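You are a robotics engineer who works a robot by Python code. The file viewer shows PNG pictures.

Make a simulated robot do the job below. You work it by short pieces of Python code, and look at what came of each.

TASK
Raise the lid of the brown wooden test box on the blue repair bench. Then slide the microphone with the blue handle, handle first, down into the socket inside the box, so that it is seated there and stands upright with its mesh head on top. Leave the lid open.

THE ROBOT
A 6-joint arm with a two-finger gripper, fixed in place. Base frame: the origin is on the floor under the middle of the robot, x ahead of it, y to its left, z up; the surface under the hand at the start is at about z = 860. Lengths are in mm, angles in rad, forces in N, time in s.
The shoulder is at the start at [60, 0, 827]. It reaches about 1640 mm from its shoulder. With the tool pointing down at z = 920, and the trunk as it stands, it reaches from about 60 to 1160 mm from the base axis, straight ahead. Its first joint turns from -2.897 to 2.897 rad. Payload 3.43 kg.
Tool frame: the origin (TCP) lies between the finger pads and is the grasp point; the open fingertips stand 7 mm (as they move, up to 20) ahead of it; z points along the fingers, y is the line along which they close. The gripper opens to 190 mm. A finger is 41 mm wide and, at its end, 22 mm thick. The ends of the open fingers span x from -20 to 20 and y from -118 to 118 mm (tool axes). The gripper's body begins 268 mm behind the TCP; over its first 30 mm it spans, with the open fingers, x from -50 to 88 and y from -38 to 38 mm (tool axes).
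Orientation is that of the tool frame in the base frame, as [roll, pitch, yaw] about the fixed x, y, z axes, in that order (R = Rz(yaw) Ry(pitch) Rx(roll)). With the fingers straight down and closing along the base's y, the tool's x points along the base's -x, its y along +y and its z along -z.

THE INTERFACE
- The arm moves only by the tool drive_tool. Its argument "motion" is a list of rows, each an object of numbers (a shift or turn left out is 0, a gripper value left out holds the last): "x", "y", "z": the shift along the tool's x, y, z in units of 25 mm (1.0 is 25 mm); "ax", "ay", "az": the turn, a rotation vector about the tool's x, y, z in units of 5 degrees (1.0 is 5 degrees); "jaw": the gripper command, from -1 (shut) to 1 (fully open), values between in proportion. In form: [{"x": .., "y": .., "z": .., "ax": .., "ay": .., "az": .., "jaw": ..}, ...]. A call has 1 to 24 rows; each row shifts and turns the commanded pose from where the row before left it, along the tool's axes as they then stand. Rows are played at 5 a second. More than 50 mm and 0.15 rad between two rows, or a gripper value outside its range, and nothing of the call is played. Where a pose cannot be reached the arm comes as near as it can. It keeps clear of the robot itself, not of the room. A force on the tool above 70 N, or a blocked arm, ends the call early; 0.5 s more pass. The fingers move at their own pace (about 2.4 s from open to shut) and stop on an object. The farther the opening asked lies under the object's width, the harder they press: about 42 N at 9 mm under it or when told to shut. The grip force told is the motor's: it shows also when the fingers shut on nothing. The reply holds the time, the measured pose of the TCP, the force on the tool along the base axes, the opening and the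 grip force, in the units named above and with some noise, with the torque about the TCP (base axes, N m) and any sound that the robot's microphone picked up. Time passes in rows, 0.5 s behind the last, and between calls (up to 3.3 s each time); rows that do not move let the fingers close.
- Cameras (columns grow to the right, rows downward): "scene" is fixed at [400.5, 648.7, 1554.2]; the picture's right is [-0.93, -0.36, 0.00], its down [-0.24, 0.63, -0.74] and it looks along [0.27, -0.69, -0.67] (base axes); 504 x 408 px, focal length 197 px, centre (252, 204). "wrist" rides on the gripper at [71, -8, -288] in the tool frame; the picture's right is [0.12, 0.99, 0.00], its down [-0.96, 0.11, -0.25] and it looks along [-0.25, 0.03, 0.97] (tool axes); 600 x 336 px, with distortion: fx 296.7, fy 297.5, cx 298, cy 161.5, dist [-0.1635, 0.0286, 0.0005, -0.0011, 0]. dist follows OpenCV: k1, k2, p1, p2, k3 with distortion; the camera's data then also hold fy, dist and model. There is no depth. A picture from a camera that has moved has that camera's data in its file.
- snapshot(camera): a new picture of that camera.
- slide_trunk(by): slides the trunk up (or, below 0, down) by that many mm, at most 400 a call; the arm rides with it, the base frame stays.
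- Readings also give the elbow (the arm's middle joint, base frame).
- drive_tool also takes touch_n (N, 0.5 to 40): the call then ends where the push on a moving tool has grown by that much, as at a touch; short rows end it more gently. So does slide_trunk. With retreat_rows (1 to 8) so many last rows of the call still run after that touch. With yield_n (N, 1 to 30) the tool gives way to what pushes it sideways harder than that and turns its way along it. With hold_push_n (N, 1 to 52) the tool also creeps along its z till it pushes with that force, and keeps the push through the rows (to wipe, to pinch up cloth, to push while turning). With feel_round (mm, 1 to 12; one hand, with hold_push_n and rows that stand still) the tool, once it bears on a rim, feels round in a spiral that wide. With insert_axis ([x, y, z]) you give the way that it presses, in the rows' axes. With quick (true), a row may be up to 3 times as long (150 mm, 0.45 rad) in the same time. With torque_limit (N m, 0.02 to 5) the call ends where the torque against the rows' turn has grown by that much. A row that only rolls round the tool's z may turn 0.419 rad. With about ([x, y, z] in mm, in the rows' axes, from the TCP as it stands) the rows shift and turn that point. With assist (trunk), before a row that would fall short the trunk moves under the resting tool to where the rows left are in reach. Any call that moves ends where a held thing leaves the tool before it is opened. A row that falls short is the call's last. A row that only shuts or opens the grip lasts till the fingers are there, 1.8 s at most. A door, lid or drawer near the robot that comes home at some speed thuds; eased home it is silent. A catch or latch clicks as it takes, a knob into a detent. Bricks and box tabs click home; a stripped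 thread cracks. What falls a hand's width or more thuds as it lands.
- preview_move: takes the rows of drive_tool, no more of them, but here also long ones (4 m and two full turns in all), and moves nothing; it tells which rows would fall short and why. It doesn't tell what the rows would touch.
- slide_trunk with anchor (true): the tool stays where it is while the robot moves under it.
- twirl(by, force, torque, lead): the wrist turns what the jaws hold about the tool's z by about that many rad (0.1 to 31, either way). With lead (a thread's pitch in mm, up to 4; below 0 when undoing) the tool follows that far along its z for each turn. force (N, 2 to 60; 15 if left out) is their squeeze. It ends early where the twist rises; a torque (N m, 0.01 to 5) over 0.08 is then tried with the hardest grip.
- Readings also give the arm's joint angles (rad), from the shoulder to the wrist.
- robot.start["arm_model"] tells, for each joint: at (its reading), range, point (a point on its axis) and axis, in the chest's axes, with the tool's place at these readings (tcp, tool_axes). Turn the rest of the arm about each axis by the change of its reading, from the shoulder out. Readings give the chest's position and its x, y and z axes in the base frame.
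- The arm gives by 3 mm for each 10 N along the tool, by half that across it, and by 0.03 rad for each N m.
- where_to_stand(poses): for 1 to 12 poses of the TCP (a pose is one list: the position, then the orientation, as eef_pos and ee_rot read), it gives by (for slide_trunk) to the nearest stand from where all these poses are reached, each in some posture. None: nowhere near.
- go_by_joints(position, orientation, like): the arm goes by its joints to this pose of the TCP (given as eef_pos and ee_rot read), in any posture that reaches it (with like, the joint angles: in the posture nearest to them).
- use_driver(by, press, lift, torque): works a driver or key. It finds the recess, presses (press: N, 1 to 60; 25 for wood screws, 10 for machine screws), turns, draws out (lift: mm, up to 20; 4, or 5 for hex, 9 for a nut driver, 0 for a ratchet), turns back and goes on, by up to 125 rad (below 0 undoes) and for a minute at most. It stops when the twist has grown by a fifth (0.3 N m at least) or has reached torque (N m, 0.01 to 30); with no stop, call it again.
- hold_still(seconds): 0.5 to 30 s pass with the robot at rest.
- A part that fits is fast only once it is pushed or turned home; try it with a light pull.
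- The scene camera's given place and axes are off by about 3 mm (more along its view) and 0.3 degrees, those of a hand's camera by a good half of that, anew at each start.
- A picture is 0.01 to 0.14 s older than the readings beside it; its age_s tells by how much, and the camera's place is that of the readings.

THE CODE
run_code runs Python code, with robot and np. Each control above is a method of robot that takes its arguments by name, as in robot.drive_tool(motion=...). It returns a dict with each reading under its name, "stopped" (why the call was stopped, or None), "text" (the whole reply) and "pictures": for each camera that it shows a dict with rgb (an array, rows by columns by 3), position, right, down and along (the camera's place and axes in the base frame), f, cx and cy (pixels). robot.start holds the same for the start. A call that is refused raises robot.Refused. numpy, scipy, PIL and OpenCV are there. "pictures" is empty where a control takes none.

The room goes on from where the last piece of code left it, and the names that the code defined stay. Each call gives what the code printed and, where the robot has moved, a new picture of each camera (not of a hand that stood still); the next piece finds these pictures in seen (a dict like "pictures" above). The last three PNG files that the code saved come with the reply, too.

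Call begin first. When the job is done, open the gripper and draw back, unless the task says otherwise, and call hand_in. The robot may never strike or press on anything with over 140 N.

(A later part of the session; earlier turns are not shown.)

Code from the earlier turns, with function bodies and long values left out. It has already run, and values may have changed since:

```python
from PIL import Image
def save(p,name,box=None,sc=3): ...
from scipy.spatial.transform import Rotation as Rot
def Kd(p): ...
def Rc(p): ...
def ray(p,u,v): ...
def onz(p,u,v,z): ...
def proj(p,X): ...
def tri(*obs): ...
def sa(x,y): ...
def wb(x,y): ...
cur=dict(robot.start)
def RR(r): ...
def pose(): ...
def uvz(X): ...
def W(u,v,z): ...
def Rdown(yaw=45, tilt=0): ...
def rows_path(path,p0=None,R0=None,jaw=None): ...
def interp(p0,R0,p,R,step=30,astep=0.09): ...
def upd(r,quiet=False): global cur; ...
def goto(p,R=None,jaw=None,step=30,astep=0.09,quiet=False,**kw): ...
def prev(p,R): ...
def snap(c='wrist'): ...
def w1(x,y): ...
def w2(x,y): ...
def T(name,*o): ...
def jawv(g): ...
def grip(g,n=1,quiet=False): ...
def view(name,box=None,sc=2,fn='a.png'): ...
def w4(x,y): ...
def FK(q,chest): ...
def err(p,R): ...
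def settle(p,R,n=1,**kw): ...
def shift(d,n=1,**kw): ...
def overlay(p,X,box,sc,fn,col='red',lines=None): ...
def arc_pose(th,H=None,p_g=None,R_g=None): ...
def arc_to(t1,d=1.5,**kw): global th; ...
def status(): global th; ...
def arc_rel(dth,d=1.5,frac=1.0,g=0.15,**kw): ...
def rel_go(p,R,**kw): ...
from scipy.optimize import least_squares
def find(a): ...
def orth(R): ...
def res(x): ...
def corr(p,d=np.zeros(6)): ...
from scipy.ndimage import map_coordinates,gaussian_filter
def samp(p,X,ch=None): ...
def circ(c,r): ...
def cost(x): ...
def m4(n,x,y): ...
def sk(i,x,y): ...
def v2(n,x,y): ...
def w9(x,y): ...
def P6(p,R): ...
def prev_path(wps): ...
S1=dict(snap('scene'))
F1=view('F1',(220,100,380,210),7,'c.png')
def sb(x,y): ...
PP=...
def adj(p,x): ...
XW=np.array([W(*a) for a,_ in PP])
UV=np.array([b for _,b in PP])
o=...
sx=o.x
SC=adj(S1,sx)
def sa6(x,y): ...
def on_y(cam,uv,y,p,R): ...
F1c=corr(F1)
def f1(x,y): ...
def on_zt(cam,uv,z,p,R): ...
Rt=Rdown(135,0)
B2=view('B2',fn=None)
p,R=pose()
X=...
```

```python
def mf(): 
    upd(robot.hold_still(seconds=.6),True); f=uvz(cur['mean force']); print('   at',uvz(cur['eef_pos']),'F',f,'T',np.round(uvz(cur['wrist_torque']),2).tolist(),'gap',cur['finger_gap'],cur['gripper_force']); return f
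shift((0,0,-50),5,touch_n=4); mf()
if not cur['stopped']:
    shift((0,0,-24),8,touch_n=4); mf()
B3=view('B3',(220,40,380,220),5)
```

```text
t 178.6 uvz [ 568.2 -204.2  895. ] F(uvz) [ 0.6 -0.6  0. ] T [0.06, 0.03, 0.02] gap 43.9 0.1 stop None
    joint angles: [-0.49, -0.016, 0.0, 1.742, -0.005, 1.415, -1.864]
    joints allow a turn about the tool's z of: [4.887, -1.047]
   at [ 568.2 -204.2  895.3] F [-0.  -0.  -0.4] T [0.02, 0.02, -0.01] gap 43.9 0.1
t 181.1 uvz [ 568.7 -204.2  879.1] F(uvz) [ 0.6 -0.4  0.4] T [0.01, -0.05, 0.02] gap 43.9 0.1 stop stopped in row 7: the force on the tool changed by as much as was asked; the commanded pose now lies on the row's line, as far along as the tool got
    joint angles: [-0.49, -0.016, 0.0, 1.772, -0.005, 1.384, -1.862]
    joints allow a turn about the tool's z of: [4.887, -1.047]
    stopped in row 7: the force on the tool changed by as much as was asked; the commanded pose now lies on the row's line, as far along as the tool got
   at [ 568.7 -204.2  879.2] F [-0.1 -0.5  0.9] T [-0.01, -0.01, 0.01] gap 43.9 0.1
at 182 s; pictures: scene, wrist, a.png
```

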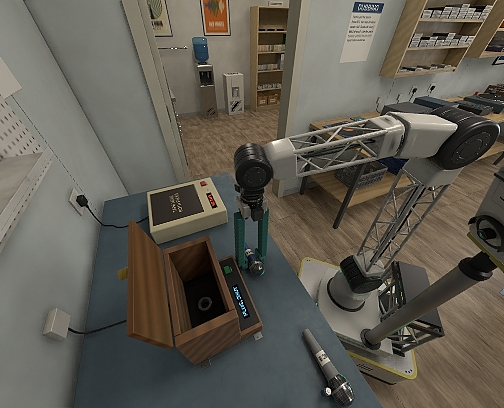

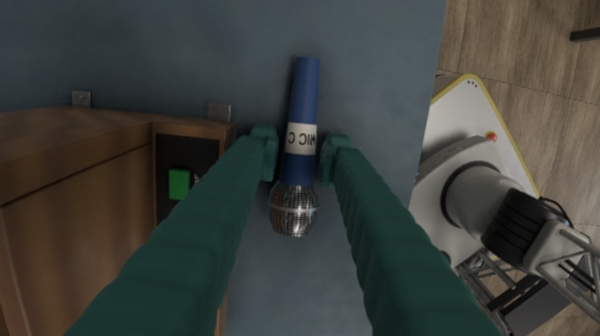

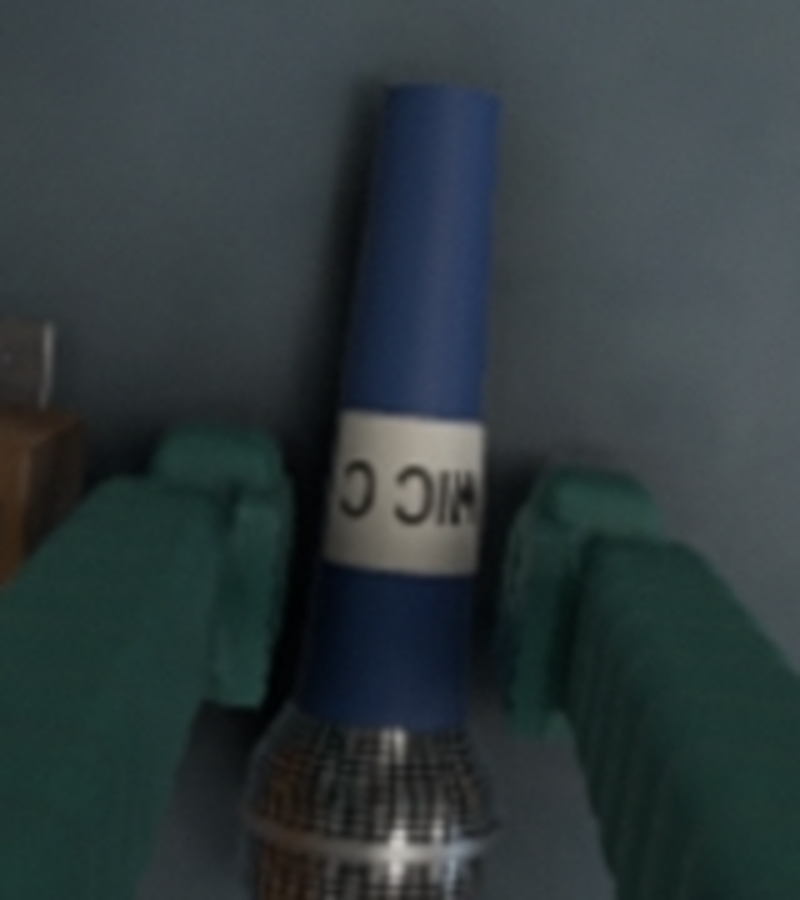

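```python
shift((0,0,2.5))
grip(0,4); mf()
shift((0,0,14),4); mf(); upd(robot.hold_still(seconds=2))
B4=view('B4',(220,40,380,260),4)
```

```text
t 182.2 uvz [ 566.5 -203.3  882.4] F(uvz) [ 0.1 -0.6 -0.6] T [-0.01, -0.02, -0.02] gap 43.9 0.1 stop None
    joint angles: [-0.49, -0.017, 0.0, 1.766, -0.005, 1.391, -1.862]
    joints allow a turn about the tool's z of: [4.887, -1.047]
t 184.2 uvz [ 566.7 -203.3  882.2] F(uvz) [-0.1 -0.6  0.6] T [0.0, 0.0, -0.02] gap 32.5 42.0 stop None
    mean force: [0.07, 0.04, 0.53]
    joint angles: [-0.492, -0.016, 0.0, 1.766, -0.007, 1.391, -1.868]
    joints allow a turn about the tool's z of: [4.887, -1.047]
   at [ 566.7 -203.3  882.2] F [ 0.2 -0.3  0.7] T [-0.01, -0.03, -0.01] gap 32.5 42.1
t 186.0 uvz [ 568.3 -204.   896.3] F(uvz) [-0.1  0.1 -1.8] T [-0.01, -0.01, 0.0] gap 32.5 42.4 stop None
    joint angles: [-0.485, -0.012, 0.0, 1.735, 0.003, 1.426, -1.876]
    joints allow a turn about the tool's z of: [4.887, -1.047]
   at [ 568.3 -204.   896.1] F [-0.1 -0.2 -2.9] T [-0.04, -0.05, -0.02] gap 32.5 40.9
t 188.6 uvz [ 568.3 -204.   896.1] F(uvz) [ 0.1 -0.1 -2.2] T [-0.05, -0.04, 0.01] gap 32.5 41.9 stop None
    mean force: [0.22, 0.0, -2.67]
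    joint angles: [-0.485, -0.012, 0.0, 1.735, 0.002, 1.424, -1.874]
at 189 s; pictures: scene, wrist, a.png
```

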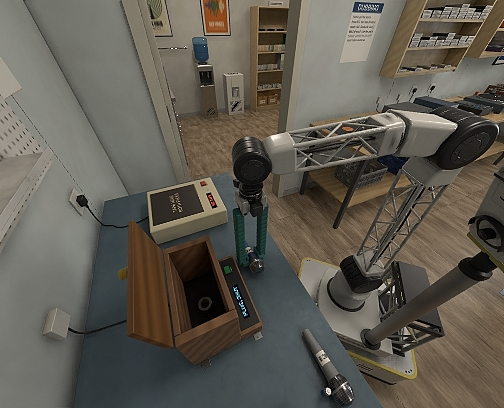

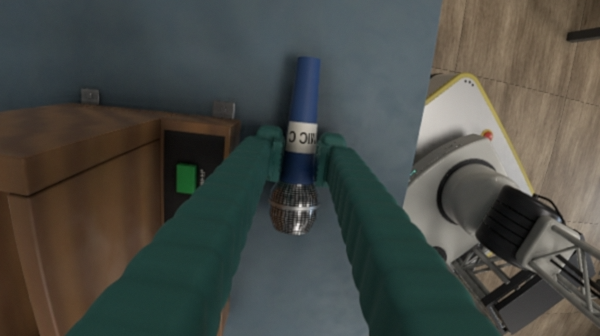

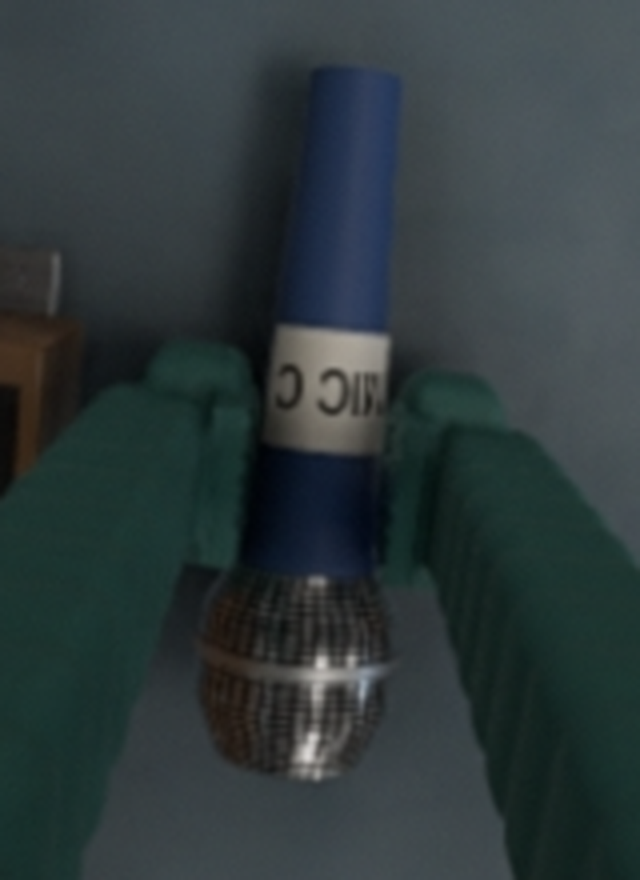

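```python
shift((-16,-80,0),10,touch_n=5); mf()
p,R=pose(); shift((0,0,884-p[2]),5,touch_n=3); f=mf()
for i in range(5):
    if f[2]>-0.7: break
    shift((0,0,-1)); f=mf()
grip(48,4); mf()
B5=view('B5',(220,40,380,260),4)
shift((0,0,60),6,touch_n=4); upd(robot.hold_still(seconds=1.5),True)
B6=view('B6',(220,40,380,260),4,'b.png')
```

```text
t 192.3 uvz [ 553.  -286.4  898.3] F(uvz) [-0.6  0.4 -2.8] T [-0.06, 0.01, -0.03] gap 32.5 41.5 stop None
    joint angles: [-0.342, 0.009, 0.0, 1.71, -0.003, 1.429, -2.016]
    joints allow a turn about the tool's z of: [4.887, -0.873]
   at [ 552.  -285.6  899.2] F [ 0.2 -0.  -2.7] T [-0.01, -0.02, -0.01] gap 32.5 42.0
t 194.7 uvz [ 553.3 -284.9  881.9] F(uvz) [-0.4  0.1 -2.6] T [0.0, -0.01, 0.02] gap 32.5 41.7 stop stopped in row 5: the force on the tool changed by as much as was asked; the commanded pose now lies on the row's line, as far along as the tool got
    joint angles: [-0.344, 0.01, 0.0, 1.737, -0.005, 1.4, -2.014]
    joints allow a turn about the tool's z of: [4.887, -0.873]
    stopped in row 5: the force on the tool changed by as much as was asked; the commanded pose now lies on the row's line, as far along as the tool got
   at [ 553.4 -285.   881.8] F [-0.2 -0.3 -2.1] T [0.02, 0.01, 0.03] gap 32.5 41.5
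t 196.0 uvz [ 553.  -285.5  882.7] F(uvz) [0.5 0.5 3.3] T [-0.05, -0.04, 0.05] gap 32.5 41.5 stop None
    joint angles: [-0.34, 0.009, 0.0, 1.74, -0.002, 1.398, -2.019]
    joints allow a turn about the tool's z of: [4.887, -0.873]
   at [ 553.  -285.5  882.7] F [0.1 0.6 3.4] T [0.01, -0.01, 0.05] gap 32.5 42.1
t 198.5 uvz [ 553.2 -285.5  882.6] F(uvz) [ 0.4 -0.1 -0.1] T [0.01, 0.01, -0.03] gap 48.2 0.0 stop None
    mean force: [0.12, -0.04, -0.21]
    joint angles: [-0.342, 0.009, 0.0, 1.738, -0.002, 1.398, -2.018]
    joints allow a turn about the tool's z of: [4.887, -0.873]
   at [ 553.2 -285.5  882.6] F [-0.1  0.3  0.3] T [-0.02, 0.02, 0.01] gap 48.2 0.0
t 201.9 uvz [ 551.  -284.3  939.3] F(uvz) [ 0.  -0.4  0.6] T [-0.01, 0.0, 0.0] gap 48.2 0.1 stop None
    joint angles: [-0.344, 0.005, 0.0, 1.632, -0.002, 1.51, -2.016]
    joints allow a turn about the tool's z of: [4.887, -0.873]
at 203 s; pictures: scene, wrist, a.png, b.png
```

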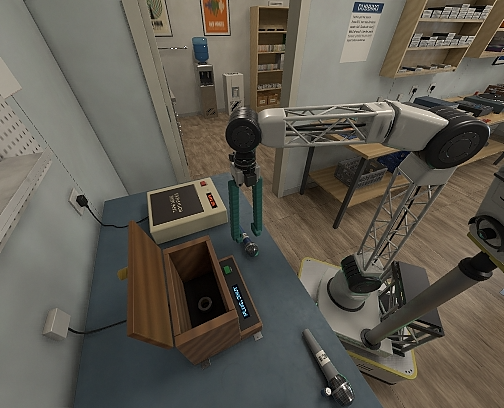

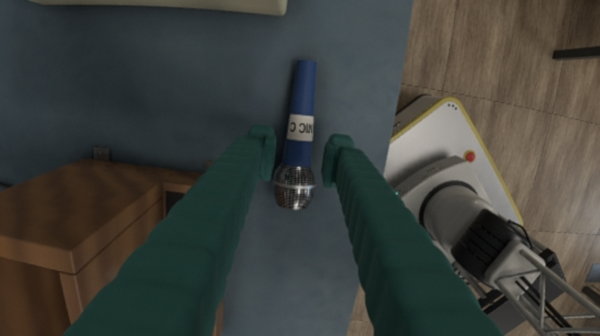

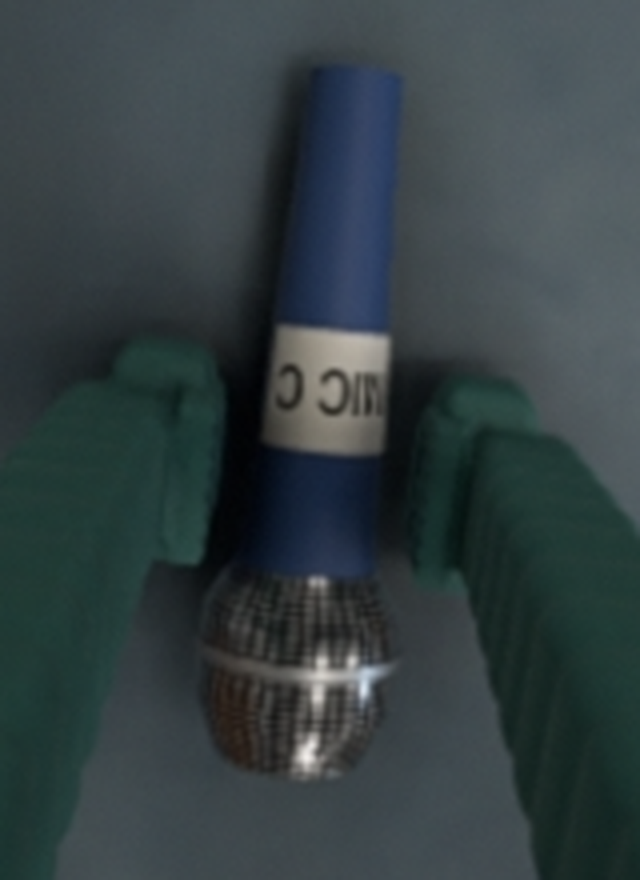

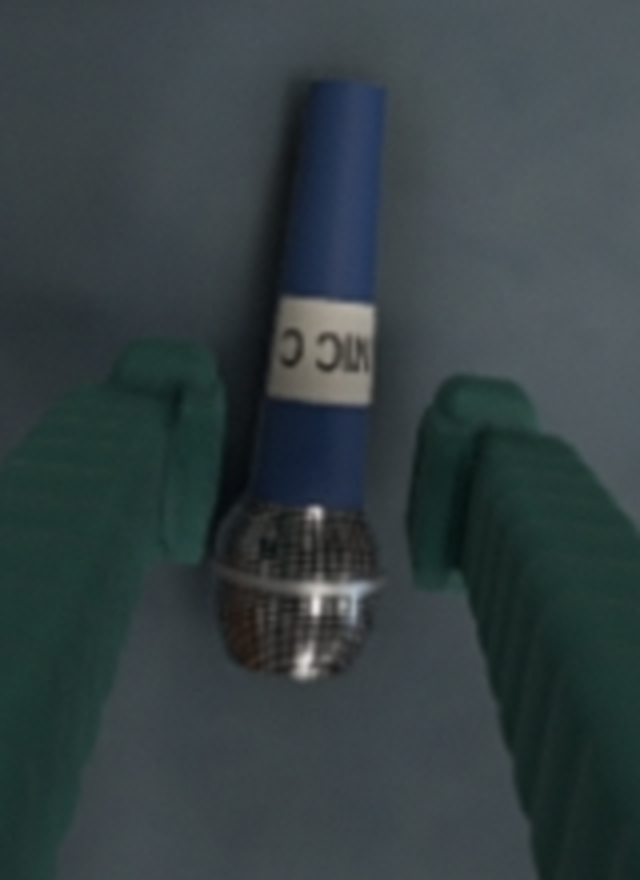

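```python
def b4(p,x,y): return (corr(p),220+x/4-.5,40+y/4-.5)
for P,t,a_,b_ in [(B5,(356,71),(198,646),(401,662)),(B6,(348,84),(212,565),(386,582))]:
    print(uvz(onz(*b4(P,*t),871.5)),uvz(onz(*b4(P,*a_),885.5)),uvz(onz(*b4(P,*b_),885.5)))
Rp=Rdown(135,-65)
rel_go(W(552,-240,990),Rt,step=20,jaw=jawv(72))
prev_path([(W(552,-200,950),Rp),(W(552,-240,890),Rp)])
rel_go(W(552,-200,950),Rp,step=20,astep=.06)
settle(W(552,-200,950),Rp)
B7=view('B7',(220,20,380,220),4)
S=snap('scene'); save(S,'b.png',(200,180,400,380),4)
```

```text
[ 554.3 -383.9  871.5] [ 576.3 -238.9  885.5] [ 524.3 -240.8  885.5]
[ 553.8 -383.7  871.5] [ 577.  -239.8  885.5] [ 524.3 -240.7  885.5]
[ 553.6 -239.9  992.7] None
every row is in reach
[ 552.7 -200.7  949.6] None
err uvz [-1.1 -0.7 -0.3] rot [ 0.2 -0.  -0.2]
at 211 s; pictures: scene, wrist, a.png, b.png
```

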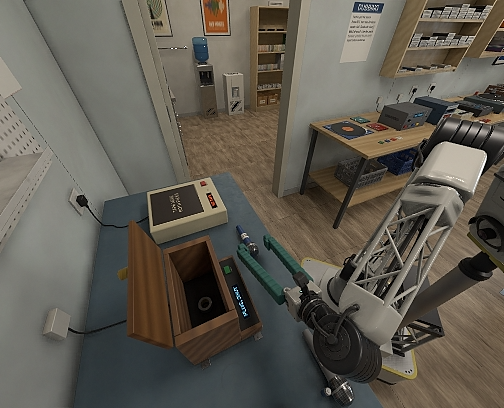

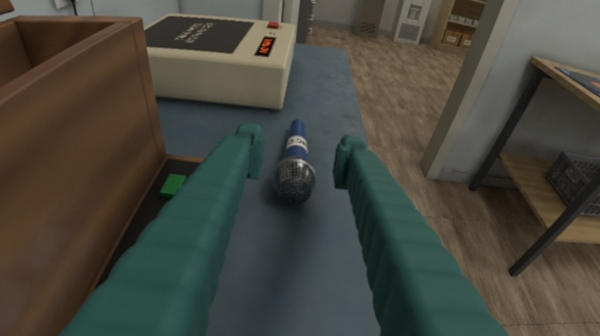

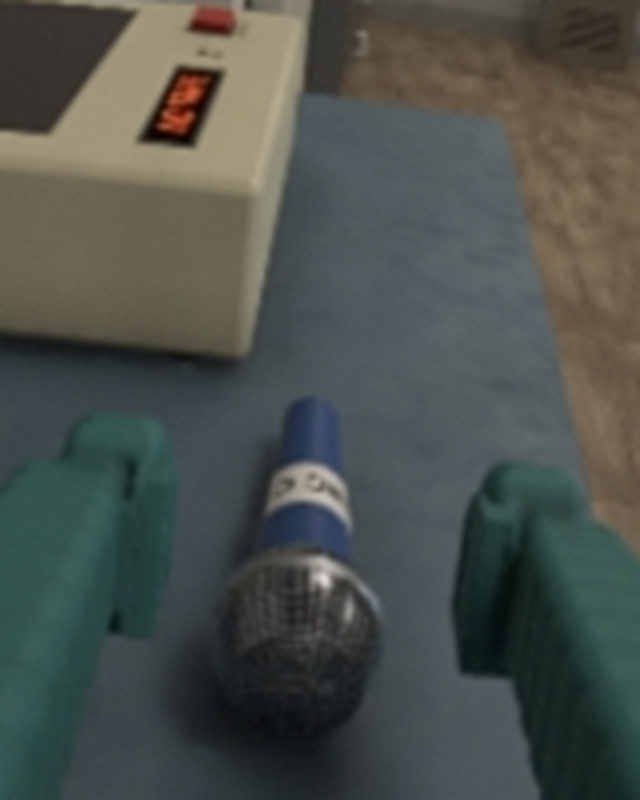

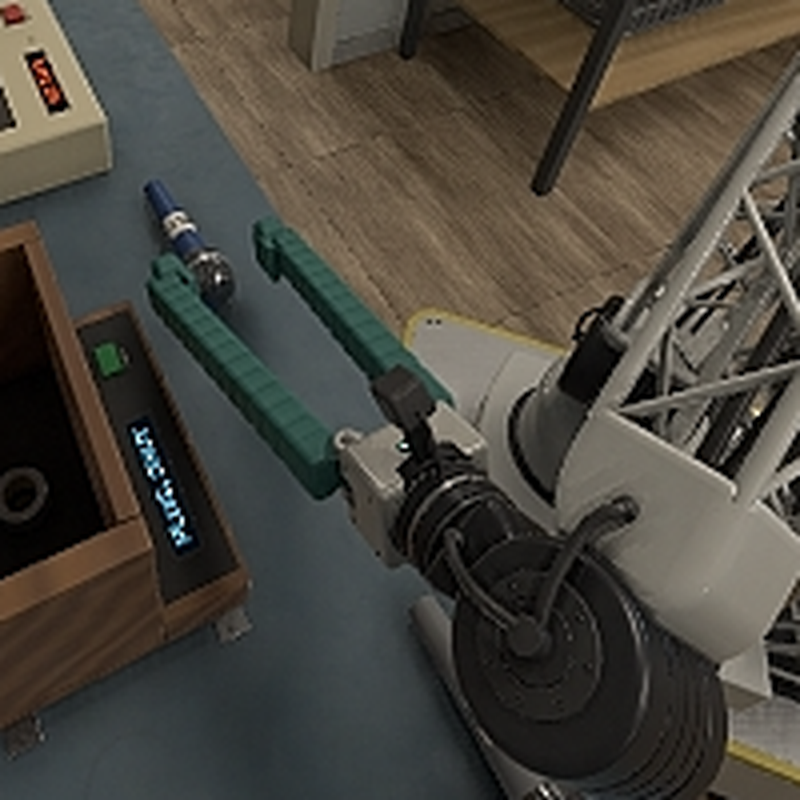

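```python
Rp=Rdown(136.4,-65)
rel_go(W(550.5,-242,922),Rp,step=12,touch_n=4)
settle(W(550.5,-242,922),Rp)
shift((0,0,-20),4,touch_n=4); mf()
if not cur['stopped']:
    shift((0,0,-18),9,touch_n=4); mf()
B8=view('B8',(220,50,380,220),5)
S=snap('scene'); save(S,'b.png',(200,210,320,330),6)
err(W(550.5,-242,890),Rp)
```

```text
[ 550.2 -241.3  921.2] None
err uvz [ 0.1 -0.9  1. ] rot [0.2 0.3 0.1]
t 215.8 uvz [ 551.8 -241.8  904.5] F(uvz) [-0.2 -0.8  0.2] T [-0.02, 0.01, -0.01] gap 72.3 0.1 stop None
    joint angles: [-1.127, 0.052, 0.0, 2.145, -1.045, 1.553, -0.876]
    joints allow a turn about the tool's z of: [3.84, -2.094]
   at [ 551.8 -241.8  904.7] F [ 0.2  0.1 -0.1] T [-0.01, -0.01, -0.02] gap 72.3 0.1
t 218.6 uvz [ 551.2 -241.8  886.9] F(uvz) [ 0.6 -0.9  0.8] T [-0.06, 0.02, 0.06] gap 72.3 0.1 stop None
    joint angles: [-1.127, 0.066, 0.0, 2.166, -1.045, 1.534, -0.845]
    joints allow a turn about the tool's z of: [3.84, -2.094]
   at [ 551.1 -241.7  886.8] F [ 0.4 -0.4  0.5] T [0.01, -0.01, 0.01] gap 72.3 0.1
err uvz [ 0.6  0.3 -3.2] rot [0.3 0.2 0.1]
at 219 s; pictures: scene, wrist, a.png, b.png
```

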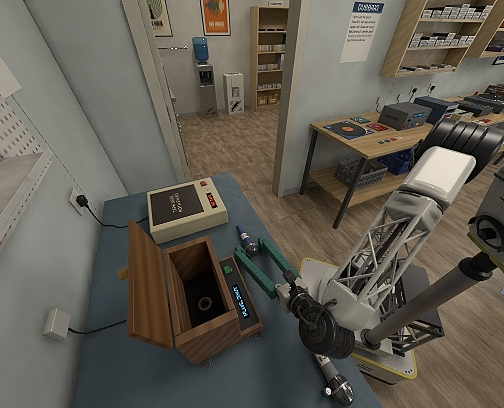

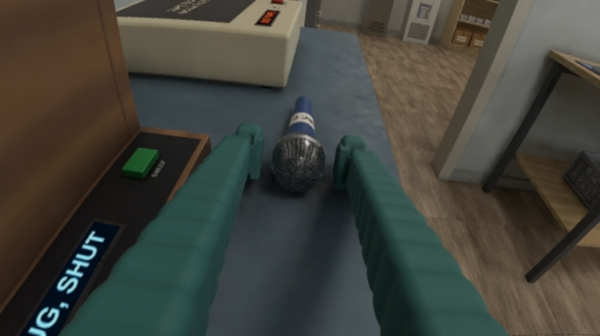

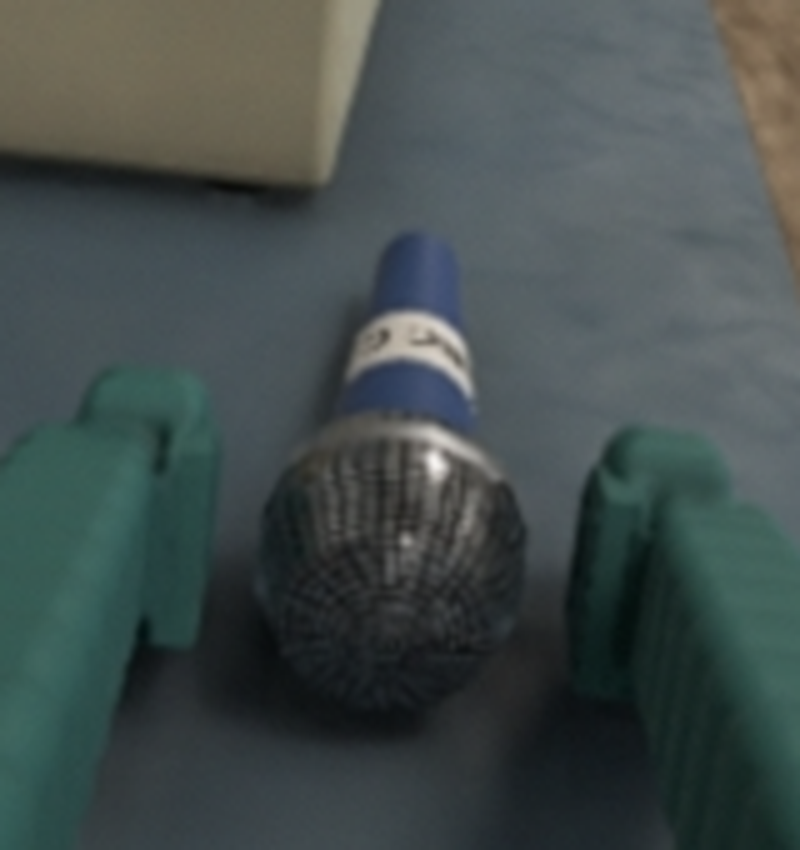

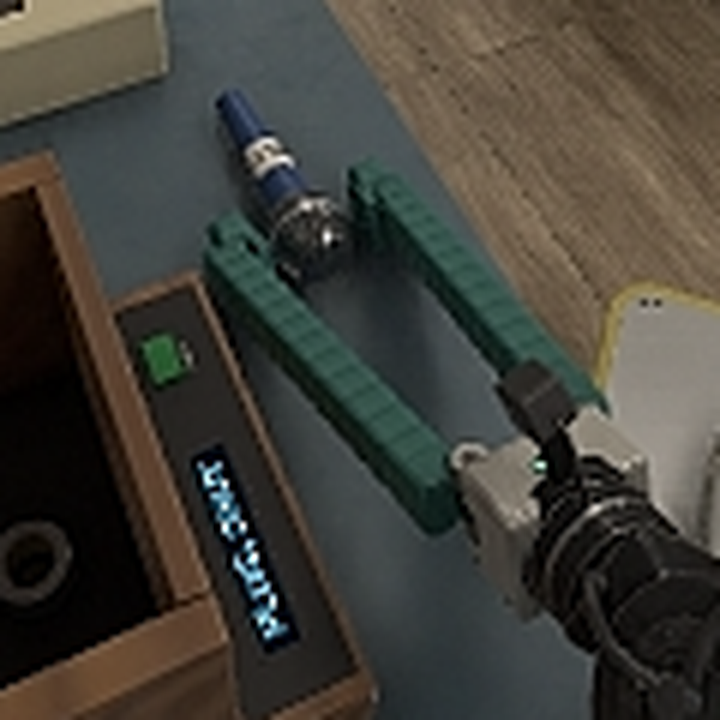

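```python
shift((0,0,1))
grip(0,5); mf()
pg2,Rg2=pose()
G0=view('G0',fn=None)
ring_t=Rg2.T@(W(550.5,-240.2,885.5)-pg2); tail_t=Rg2.T@(W(554,-383.8,871.5)-pg2); print(ring_t,tail_t)
shift((0,0,30),6); mf(); upd(robot.hold_still(seconds=2))
G1=view('G1',fn=None)
Image.fromarray(np.hstack([np.array(Image.fromarray(g['rgb']).crop((250,80,350,210)).resize((600,780),Image.LANCZOS)) for g in (G0,G1)])).save('a.png')
S=snap('scene'); save(S,'b.png',(200,210,320,330),6)
```

```text
t 219.6 uvz [ 552.1 -242.   887.2] F(uvz) [ 0.1 -0.5  0.1] T [0.02, -0.01, 0.03] gap 72.3 0.0 stop None
    joint angles: [-1.127, 0.066, 0.0, 2.164, -1.044, 1.534, -0.848]
    joints allow a turn about the tool's z of: [3.84, -2.094]
t 221.8 uvz [ 552.4 -241.8  887. ] F(uvz) [-0.1 -0.9  1.1] T [0.01, -0.01, -0.01] gap 49.9 39.6 stop None
    mean force: [0.1, -0.52, 0.66]
    joint angles: [-1.127, 0.066, 0.0, 2.164, -1.044, 1.534, -0.848]
    joints allow a turn about the tool's z of: [3.84, -2.094]
   at [ 552.5 -241.9  887. ] F [-0.3 -0.7  1. ] T [-0.1, 0.01, 0.02] gap 49.9 40.2
[-2.1  1.9 -1. ] [ 45.6   2.4 135.3]
t 224.1 uvz [ 551.2 -240.6  917.1] F(uvz) [ 0.2 -0.2 -3.3] T [0.06, 0.02, 0.0] gap 49.9 40.4 stop None
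    joint angles: [-1.127, 0.042, 0.0, 2.121, -1.04, 1.567, -0.906]
    joints allow a turn about the tool's z of: [3.84, -2.094]
   at [ 551.2 -240.8  917. ] F [-0.2  0.4 -2.8] T [0.1, 0.01, -0.03] gap 49.9 40.2
t 226.7 uvz [ 551.2 -240.8  917. ] F(uvz) [ 0.8  0.2 -2.8] T [0.11, 0.01, 0.0] gap 49.9 39.8 stop None
    mean force: [-0.02, -0.01, -2.8]
    joint angles: [-1.127, 0.042, 0.0, 2.121, -1.04, 1.567, -0.906]
at 227 s; pictures: scene, wrist, a.png, b.png
```

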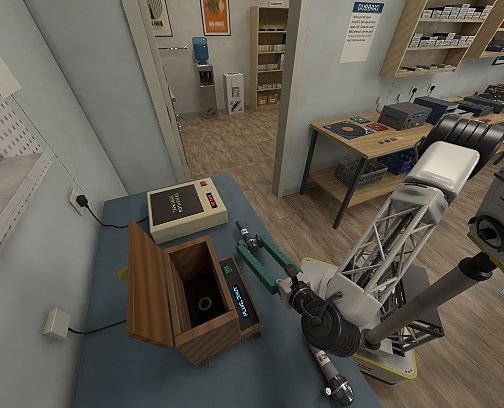

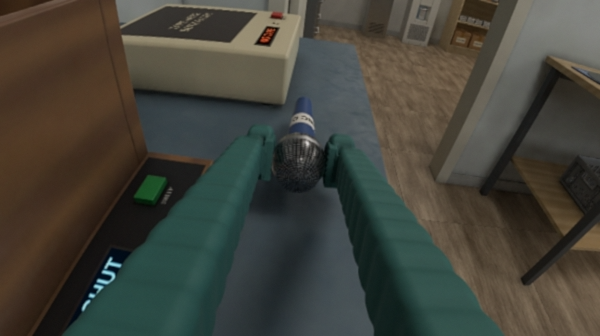

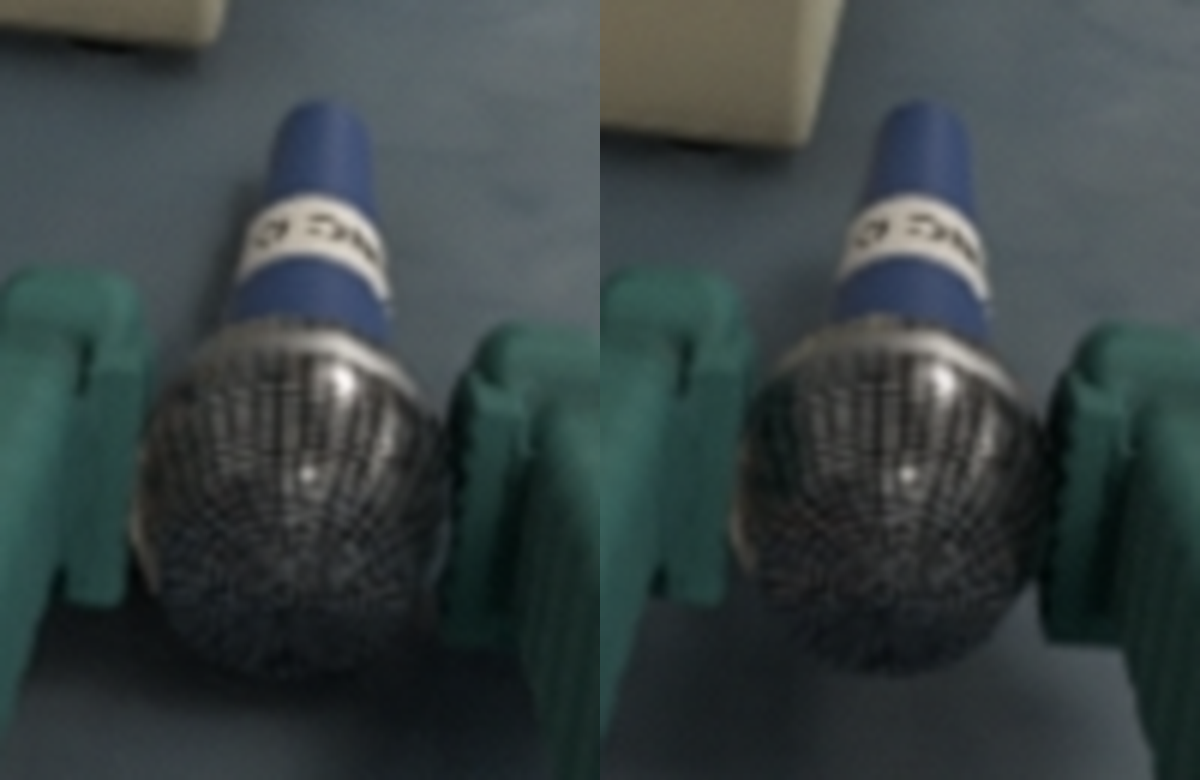

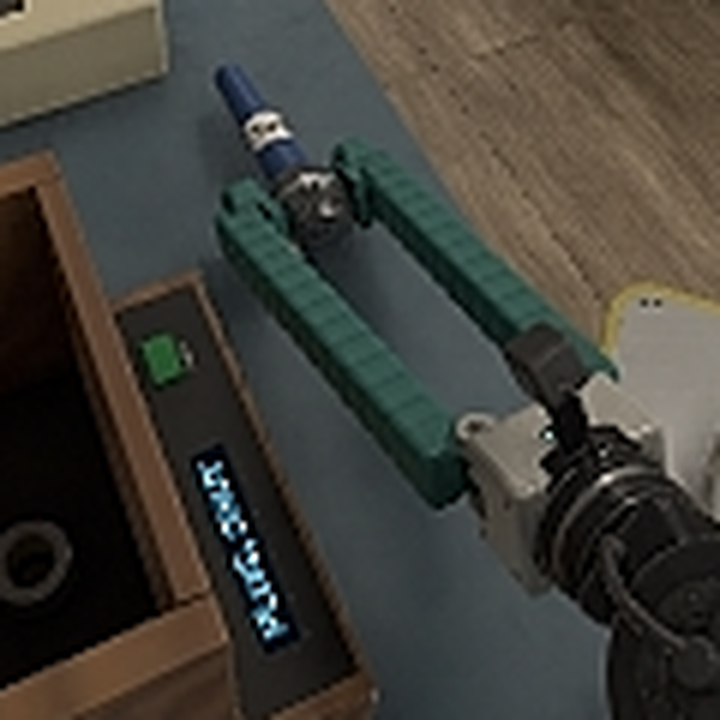

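```python
rel_go(W(552,-241,1130),Rp,step=20)
rel_go(W(552,-241,1150),Rdown(135,-25),step=20,astep=.05)
upd(robot.slide_trunk(by=190,anchor=True))
Ri=Rdown(45,19.3)
prev_path([(W(560,-200,1250),Ri),(W(740,-60,1420),Ri),(W(775,-100,1260),Ri),(W(775,-100,1020),Ri)])
rel_go(W(560,-200,1250),Ri,step=20,astep=.06)
mf()
G2=view('G2',(250,80,350,210),6)
```

```text
[ 550.6 -242.5 1131.2] None
[ 552.9 -240.2 1148.8] None
t 237.3 uvz [ 552.5 -239.4 1148.1] F(uvz) [-0.4  0.3 -2.5] T [0.06, -0.0, 0.0] gap 49.9 40.1 stop None
    joint angles: [-0.737, -0.072, 0.0, 1.751, -0.433, 1.456, -1.567]
every row is in reach
[ 560.4 -198.9 1251.6] None
   at [ 560.4 -198.9 1251.7] F [-0.1 -0.2 -2.5] T [0.01, -0.02, -0.01] gap 49.9 40.2
at 245 s; pictures: scene, wrist, a.png
```

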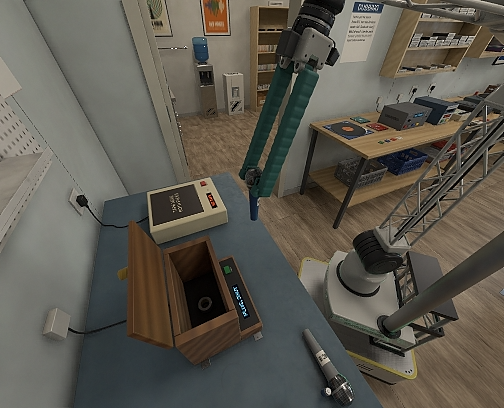

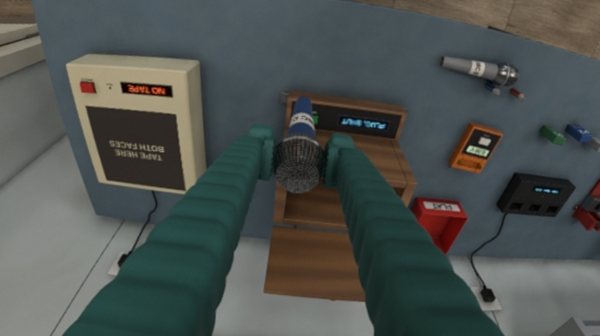

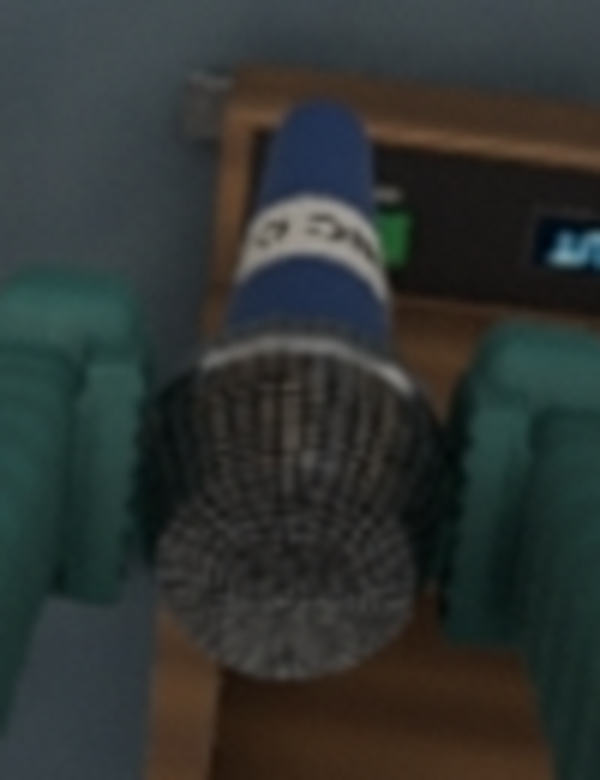

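```python
prev(W(700,-40,1430),Ri)
rel_go(W(700,-40,1430),Ri,step=20)
S2=adj(snap('scene'),sx); G3=view('G3',fn=None); p,R=pose()
def mic_pts(ring_t,tail_t,p,R,secs=((0,10.7),(143.6,26.2)),n=24):
    ax=ring_t-tail_t; ax/=np.linalg.norm(ax); e1=np.cross(ax,[0,1,0]); e1/=np.linalg.norm(e1); e2=np.cross(ax,e1)
    return np.array([p+R@(tail_t+ax*s_+r_*(e1*np.cos(t)+e2*np.sin(t))) for s_,r_ in secs for t in np.linspace(0,2*np.pi,n,endpoint=False)])
X=mic_pts(ring_t,tail_t,p,R)
overlay(corr(G3),X,(260,85,340,200),8,'a.png')
uv=proj(S2,X).mean(0); bx=(int(uv[0])-50,int(uv[1])-60,int(uv[0])+50,int(uv[1])+55); print(bx)
overlay(S2,X,bx,8,'b.png')
```

```text
every row is in reach
[ 697.7  -39.4 1425.6] None
(166, 137, 266, 252)
at 249 s; pictures: scene, wrist, a.png, b.png
```

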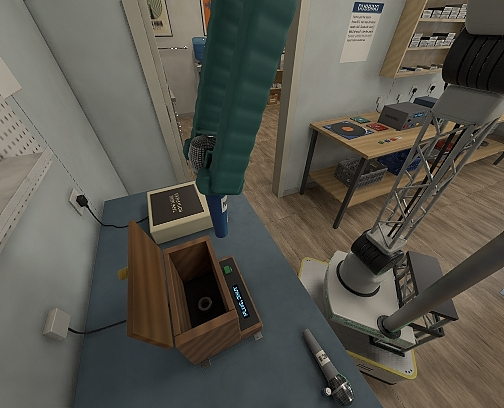

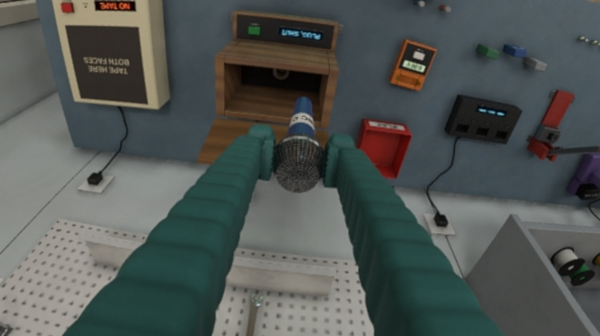

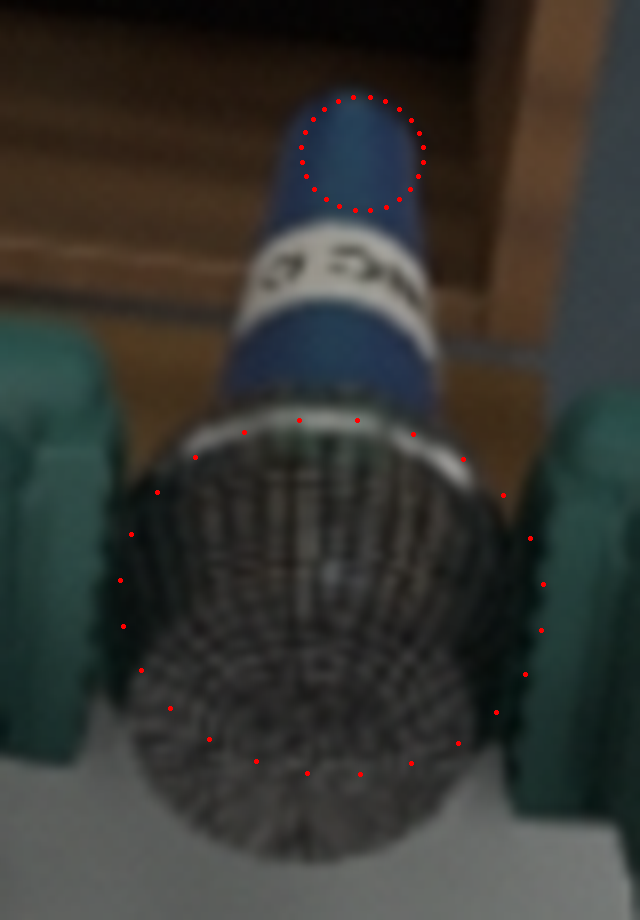

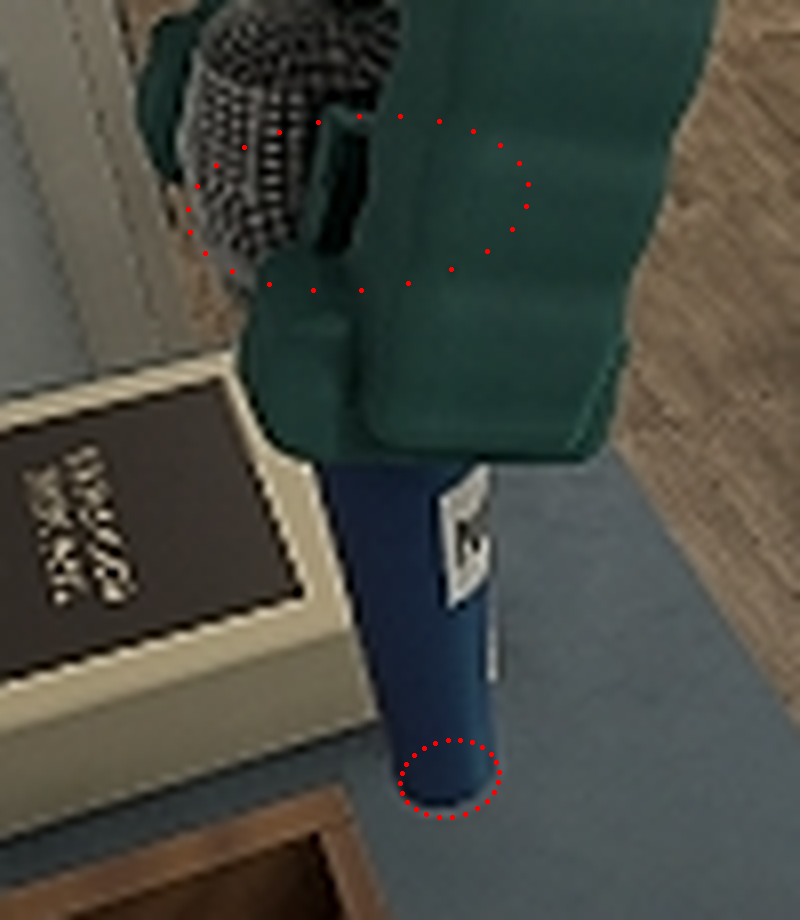

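```python
def blue_edge(cam,p,R,t,r_,angs):
    ax=ring_t-t; ax/=np.linalg.norm(ax); e1=np.cross(ax,[0,1,0]); e1/=np.linalg.norm(e1); e2=np.cross(ax,e1)
    return np.array([p+R@(t+r_*(e1*np.cos(a_)+e2*np.sin(a_))) for a_ in angs])
G3c=corr(G3); p,R=G3['pose']
uvw=proj(G3c,p+R@tail_t)[0]
# outline of the tail's end in the wrist picture, from blueness along rays
for nm,G in [('G2',G2),('G3',G3),('G1',G1)]:
    im=G['rgb'].astype(float); bl=im[...,2]-im[...,0] if nm!='G1' else im[...,2]-im[...,1]
    ptsE=[]
    for a_ in np.radians(np.arange(-165,-4,10)):
        rr=np.arange(2,13,.1); xs=uvw[0]-1+rr*np.cos(a_); ys=uvw[1]-.5+rr*np.sin(a_)
        pr=map_coordinates(gaussian_filter(bl,.5),[ys,xs],order=3); i=np.argmin(np.gradient(pr)); ptsE.append((xs[i],ys[i]))
    ptsE=np.array(ptsE)
    o=least_squares(lambda x: np.r_[np.hypot(ptsE[:,0]-x[0],(ptsE[:,1]-x[1])/.94)-x[2],(x[2]-7.6)*3],[*uvw,7.6],loss='soft_l1',f_scale=.3)
    Gc=corr(G); print(nm,np.round(o.x,2).tolist(),uvw,on_zt(Gc,o.x[:2],135,*G['pose']))
X,e=tri((G3c,260+353/8-.5,85+148/8-.5),(S2,166+444/8-.5,137+769/8-.5)); print(R.T@(X-p),e)
```

```text
G2 [303.0, 103.54, 7.62] [304.8 103.9] [ 47.    0.2 135. ]
G3 [303.14, 103.49, 7.73] [304.8 103.9] [ 45.8  -0.  135. ]
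G1 [303.64, 103.51, 7.58] [304.8 103.9] [ 44.7   0.3 135. ]
[ 45.8   0.1 135.3] [0.9, 0.9]
at 249 s; pictures: none, as the robot has not moved
```

```python
tail_t=np.array([45.8,.2,135.3]); ring_t=np.array([-2.1,.2,-1.]); Ri=Rdown(45,19.4)
def tcp_for(u,v,z): return W(u,v,z)-Ri@tail_t
def tailpos():
    p,R=pose(); a_=uvz(R@(ring_t-tail_t)); a_/=np.linalg.norm(a_)
    t=uvz(p+R@tail_t); print('   tail',t,'lean deg',np.degrees(a_[:2])); return t
rel_go(tcp_for(774.6,-100.1,1110),Ri,step=20)
settle(tcp_for(774.6,-100.1,1110),Ri); tailpos()
rel_go(tcp_for(774.6,-100.1,925),Ri,step=20,touch_n=4); tailpos()
I1=view('I1',fn=None)
BOX=[W(720.4,v,1062.5) for v in np.linspace(-208.7,8.3,12)]+[W(705,v,1062.5) for v in np.linspace(-229,29,12)]+[W(829,v,1062.5) for v in np.linspace(-208.7,8.3,12)]+[W(u,v,1062.5) for u in np.linspace(720.4,829,8) for v in (-208.7,8.3)]
overlay(corr(I1),BOX,(140,50,470,260),4,'a.png')
S=adj(snap('scene'),sx); p,R=pose(); overlay(S,np.vstack([circ([774.6,-100.1,903],21.3)[::5]]),(160,240,260,340),8,'b.png')
```

```text
[ 773.3 -101.4 1253.1] None
err uvz [-0.3  0.5  1.2] rot [0.1 0.1 0.2]
   tail [ 773.9  -99.7 1111.2] lean deg [0.1 0. ]
[ 776.8  -99.6 1068.6] None
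   tail [778.1 -99.8 925.8] lean deg [0.2 0.2]
at 262 s; pictures: scene, wrist, a.png, b.png
```

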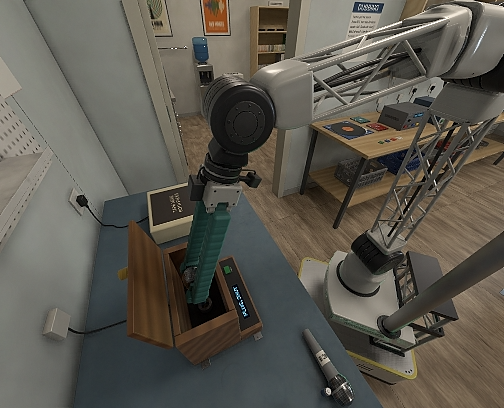

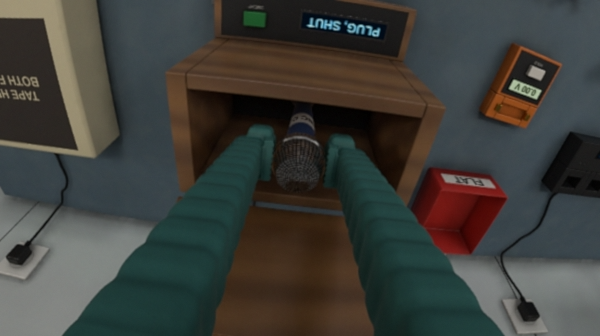

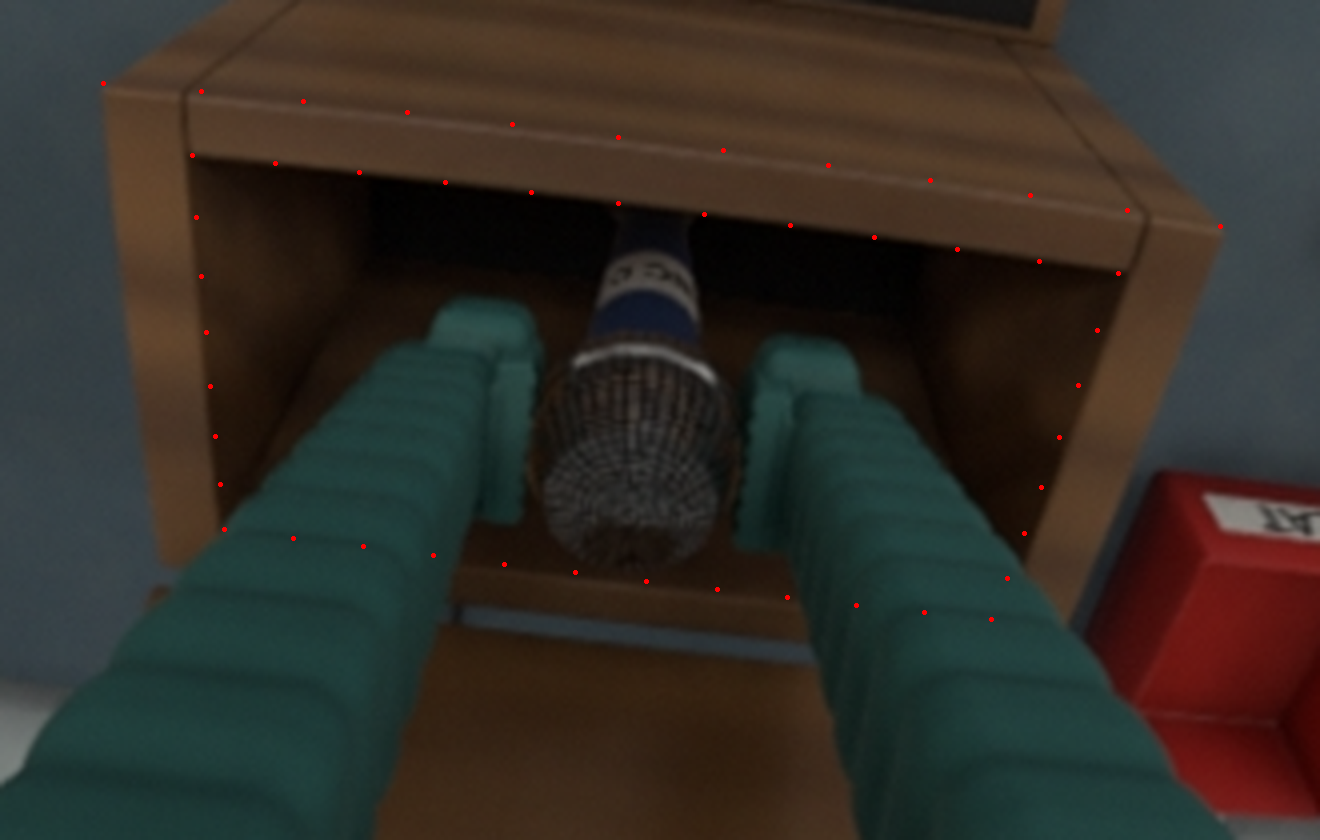

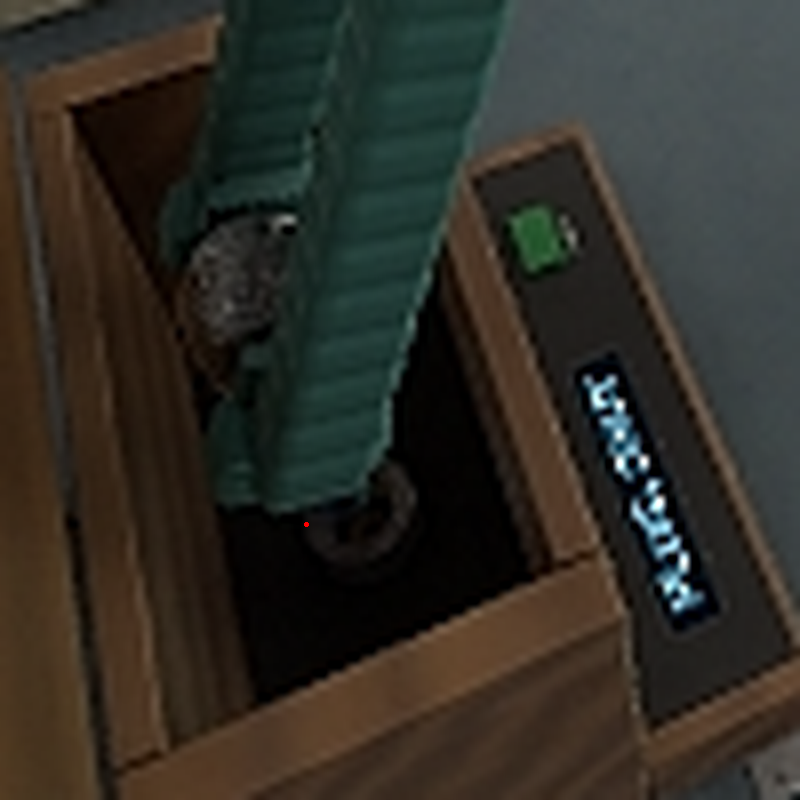

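```python
a=np.linspace(0,2*np.pi,60,endpoint=False)
su,sv_=774.6,-100.1
def step_to(z,gain=.8,touch=4,n=None):
    t=uvz(pose()[0]+pose()[1]@tail_t); d=np.array([(su-t[0])*gain,(sv_-t[1])*gain,z-t[2]])
    p,R=pose(); n=n or max(1,int(np.ceil(np.linalg.norm(d)/3)))
    kw={'touch_n':touch} if touch else {}
    r=upd(robot.drive_tool(motion=rows_path([(p+W(*d)*(i+1)/n,R) for i in range(n)],p,R),**kw),True)
    st=r['stopped']; snd=[l for l in r['text'].split('\n') if any(w in l for w in('sound','heard','click','microphone'))]
    print('stop:',st and st[:60],snd); f=mf(); return tailpos(),f,st
for z in (916,911,908):
    t,f,st=step_to(z)
    if st: break
```

```text
stop: None []
   at [ 773.6 -100.9 1059.4] F [ 0.1  0.1 -2.7] T [-0.02, 0.01, -0.02] gap 49.9 39.7
   tail [ 774.9 -101.1  916.6] lean deg [0.2 0.1]
stop: None []
   at [ 772.7 -100.1 1054.7] F [ 0.2 -0.3 -3.2] T [-0.02, 0.01, -0.06] gap 49.9 39.8
   tail [ 773.9 -100.2  911.9] lean deg [0.2 0.1]
stop: None []
   at [ 775.1  -99.7 1049.9] F [ 0.1 -0.2 -3. ] T [0.03, -0.0, 0.0] gap 49.9 39.1
   tail [776.4 -99.9 907.1] lean deg [0.2 0.1]
at 267 s; pictures: scene, wrist
```

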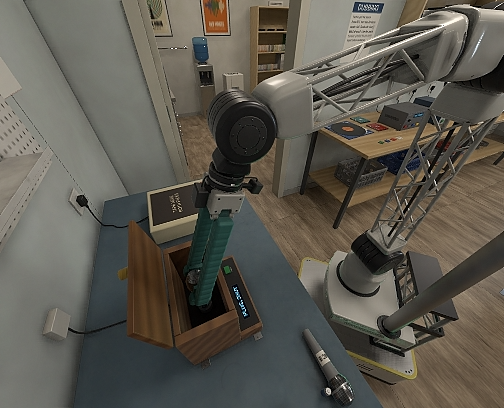

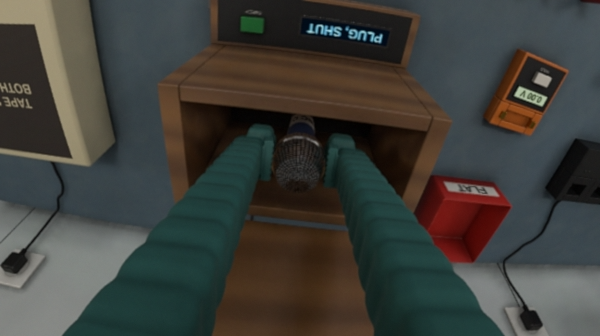

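```python
for z in (904,901,898,895):
    t,f,st=step_to(z,gain=.6)
    if st or f[2]>0: break
```

```text
stop: None []
   at [ 771.5 -100.6 1047.1] F [ 0.2 -0.1 -2.8] T [-0.02, -0.01, -0.01] gap 49.9 39.8
   tail [ 772.9 -100.9  904.3] lean deg [0.1 0.2]
stop: None []
   at [ 773.4  -99.6 1042.9] F [-0.  -0.2 -2.8] T [-0.01, 0.0, 0.01] gap 49.9 39.5
   tail [774.7 -99.9 900.1] lean deg [0.1 0.2]
stop: None []
   at [ 772.9  -99.7 1041.1] F [-0.1 -0.6 -2.7] T [0.01, -0.04, 0.01] gap 49.9 39.5
   tail [ 774.2 -100.   898.3] lean deg [0.1 0.2]
stop: None []
   at [ 772.7 -100.5 1037. ] F [-0.2  0.  -2.8] T [-0.01, -0.04, -0.01] gap 49.9 39.9
   tail [ 774.  -100.9  894.2] lean deg [0.1 0.2]
at 272 s; pictures: scene, wrist
```

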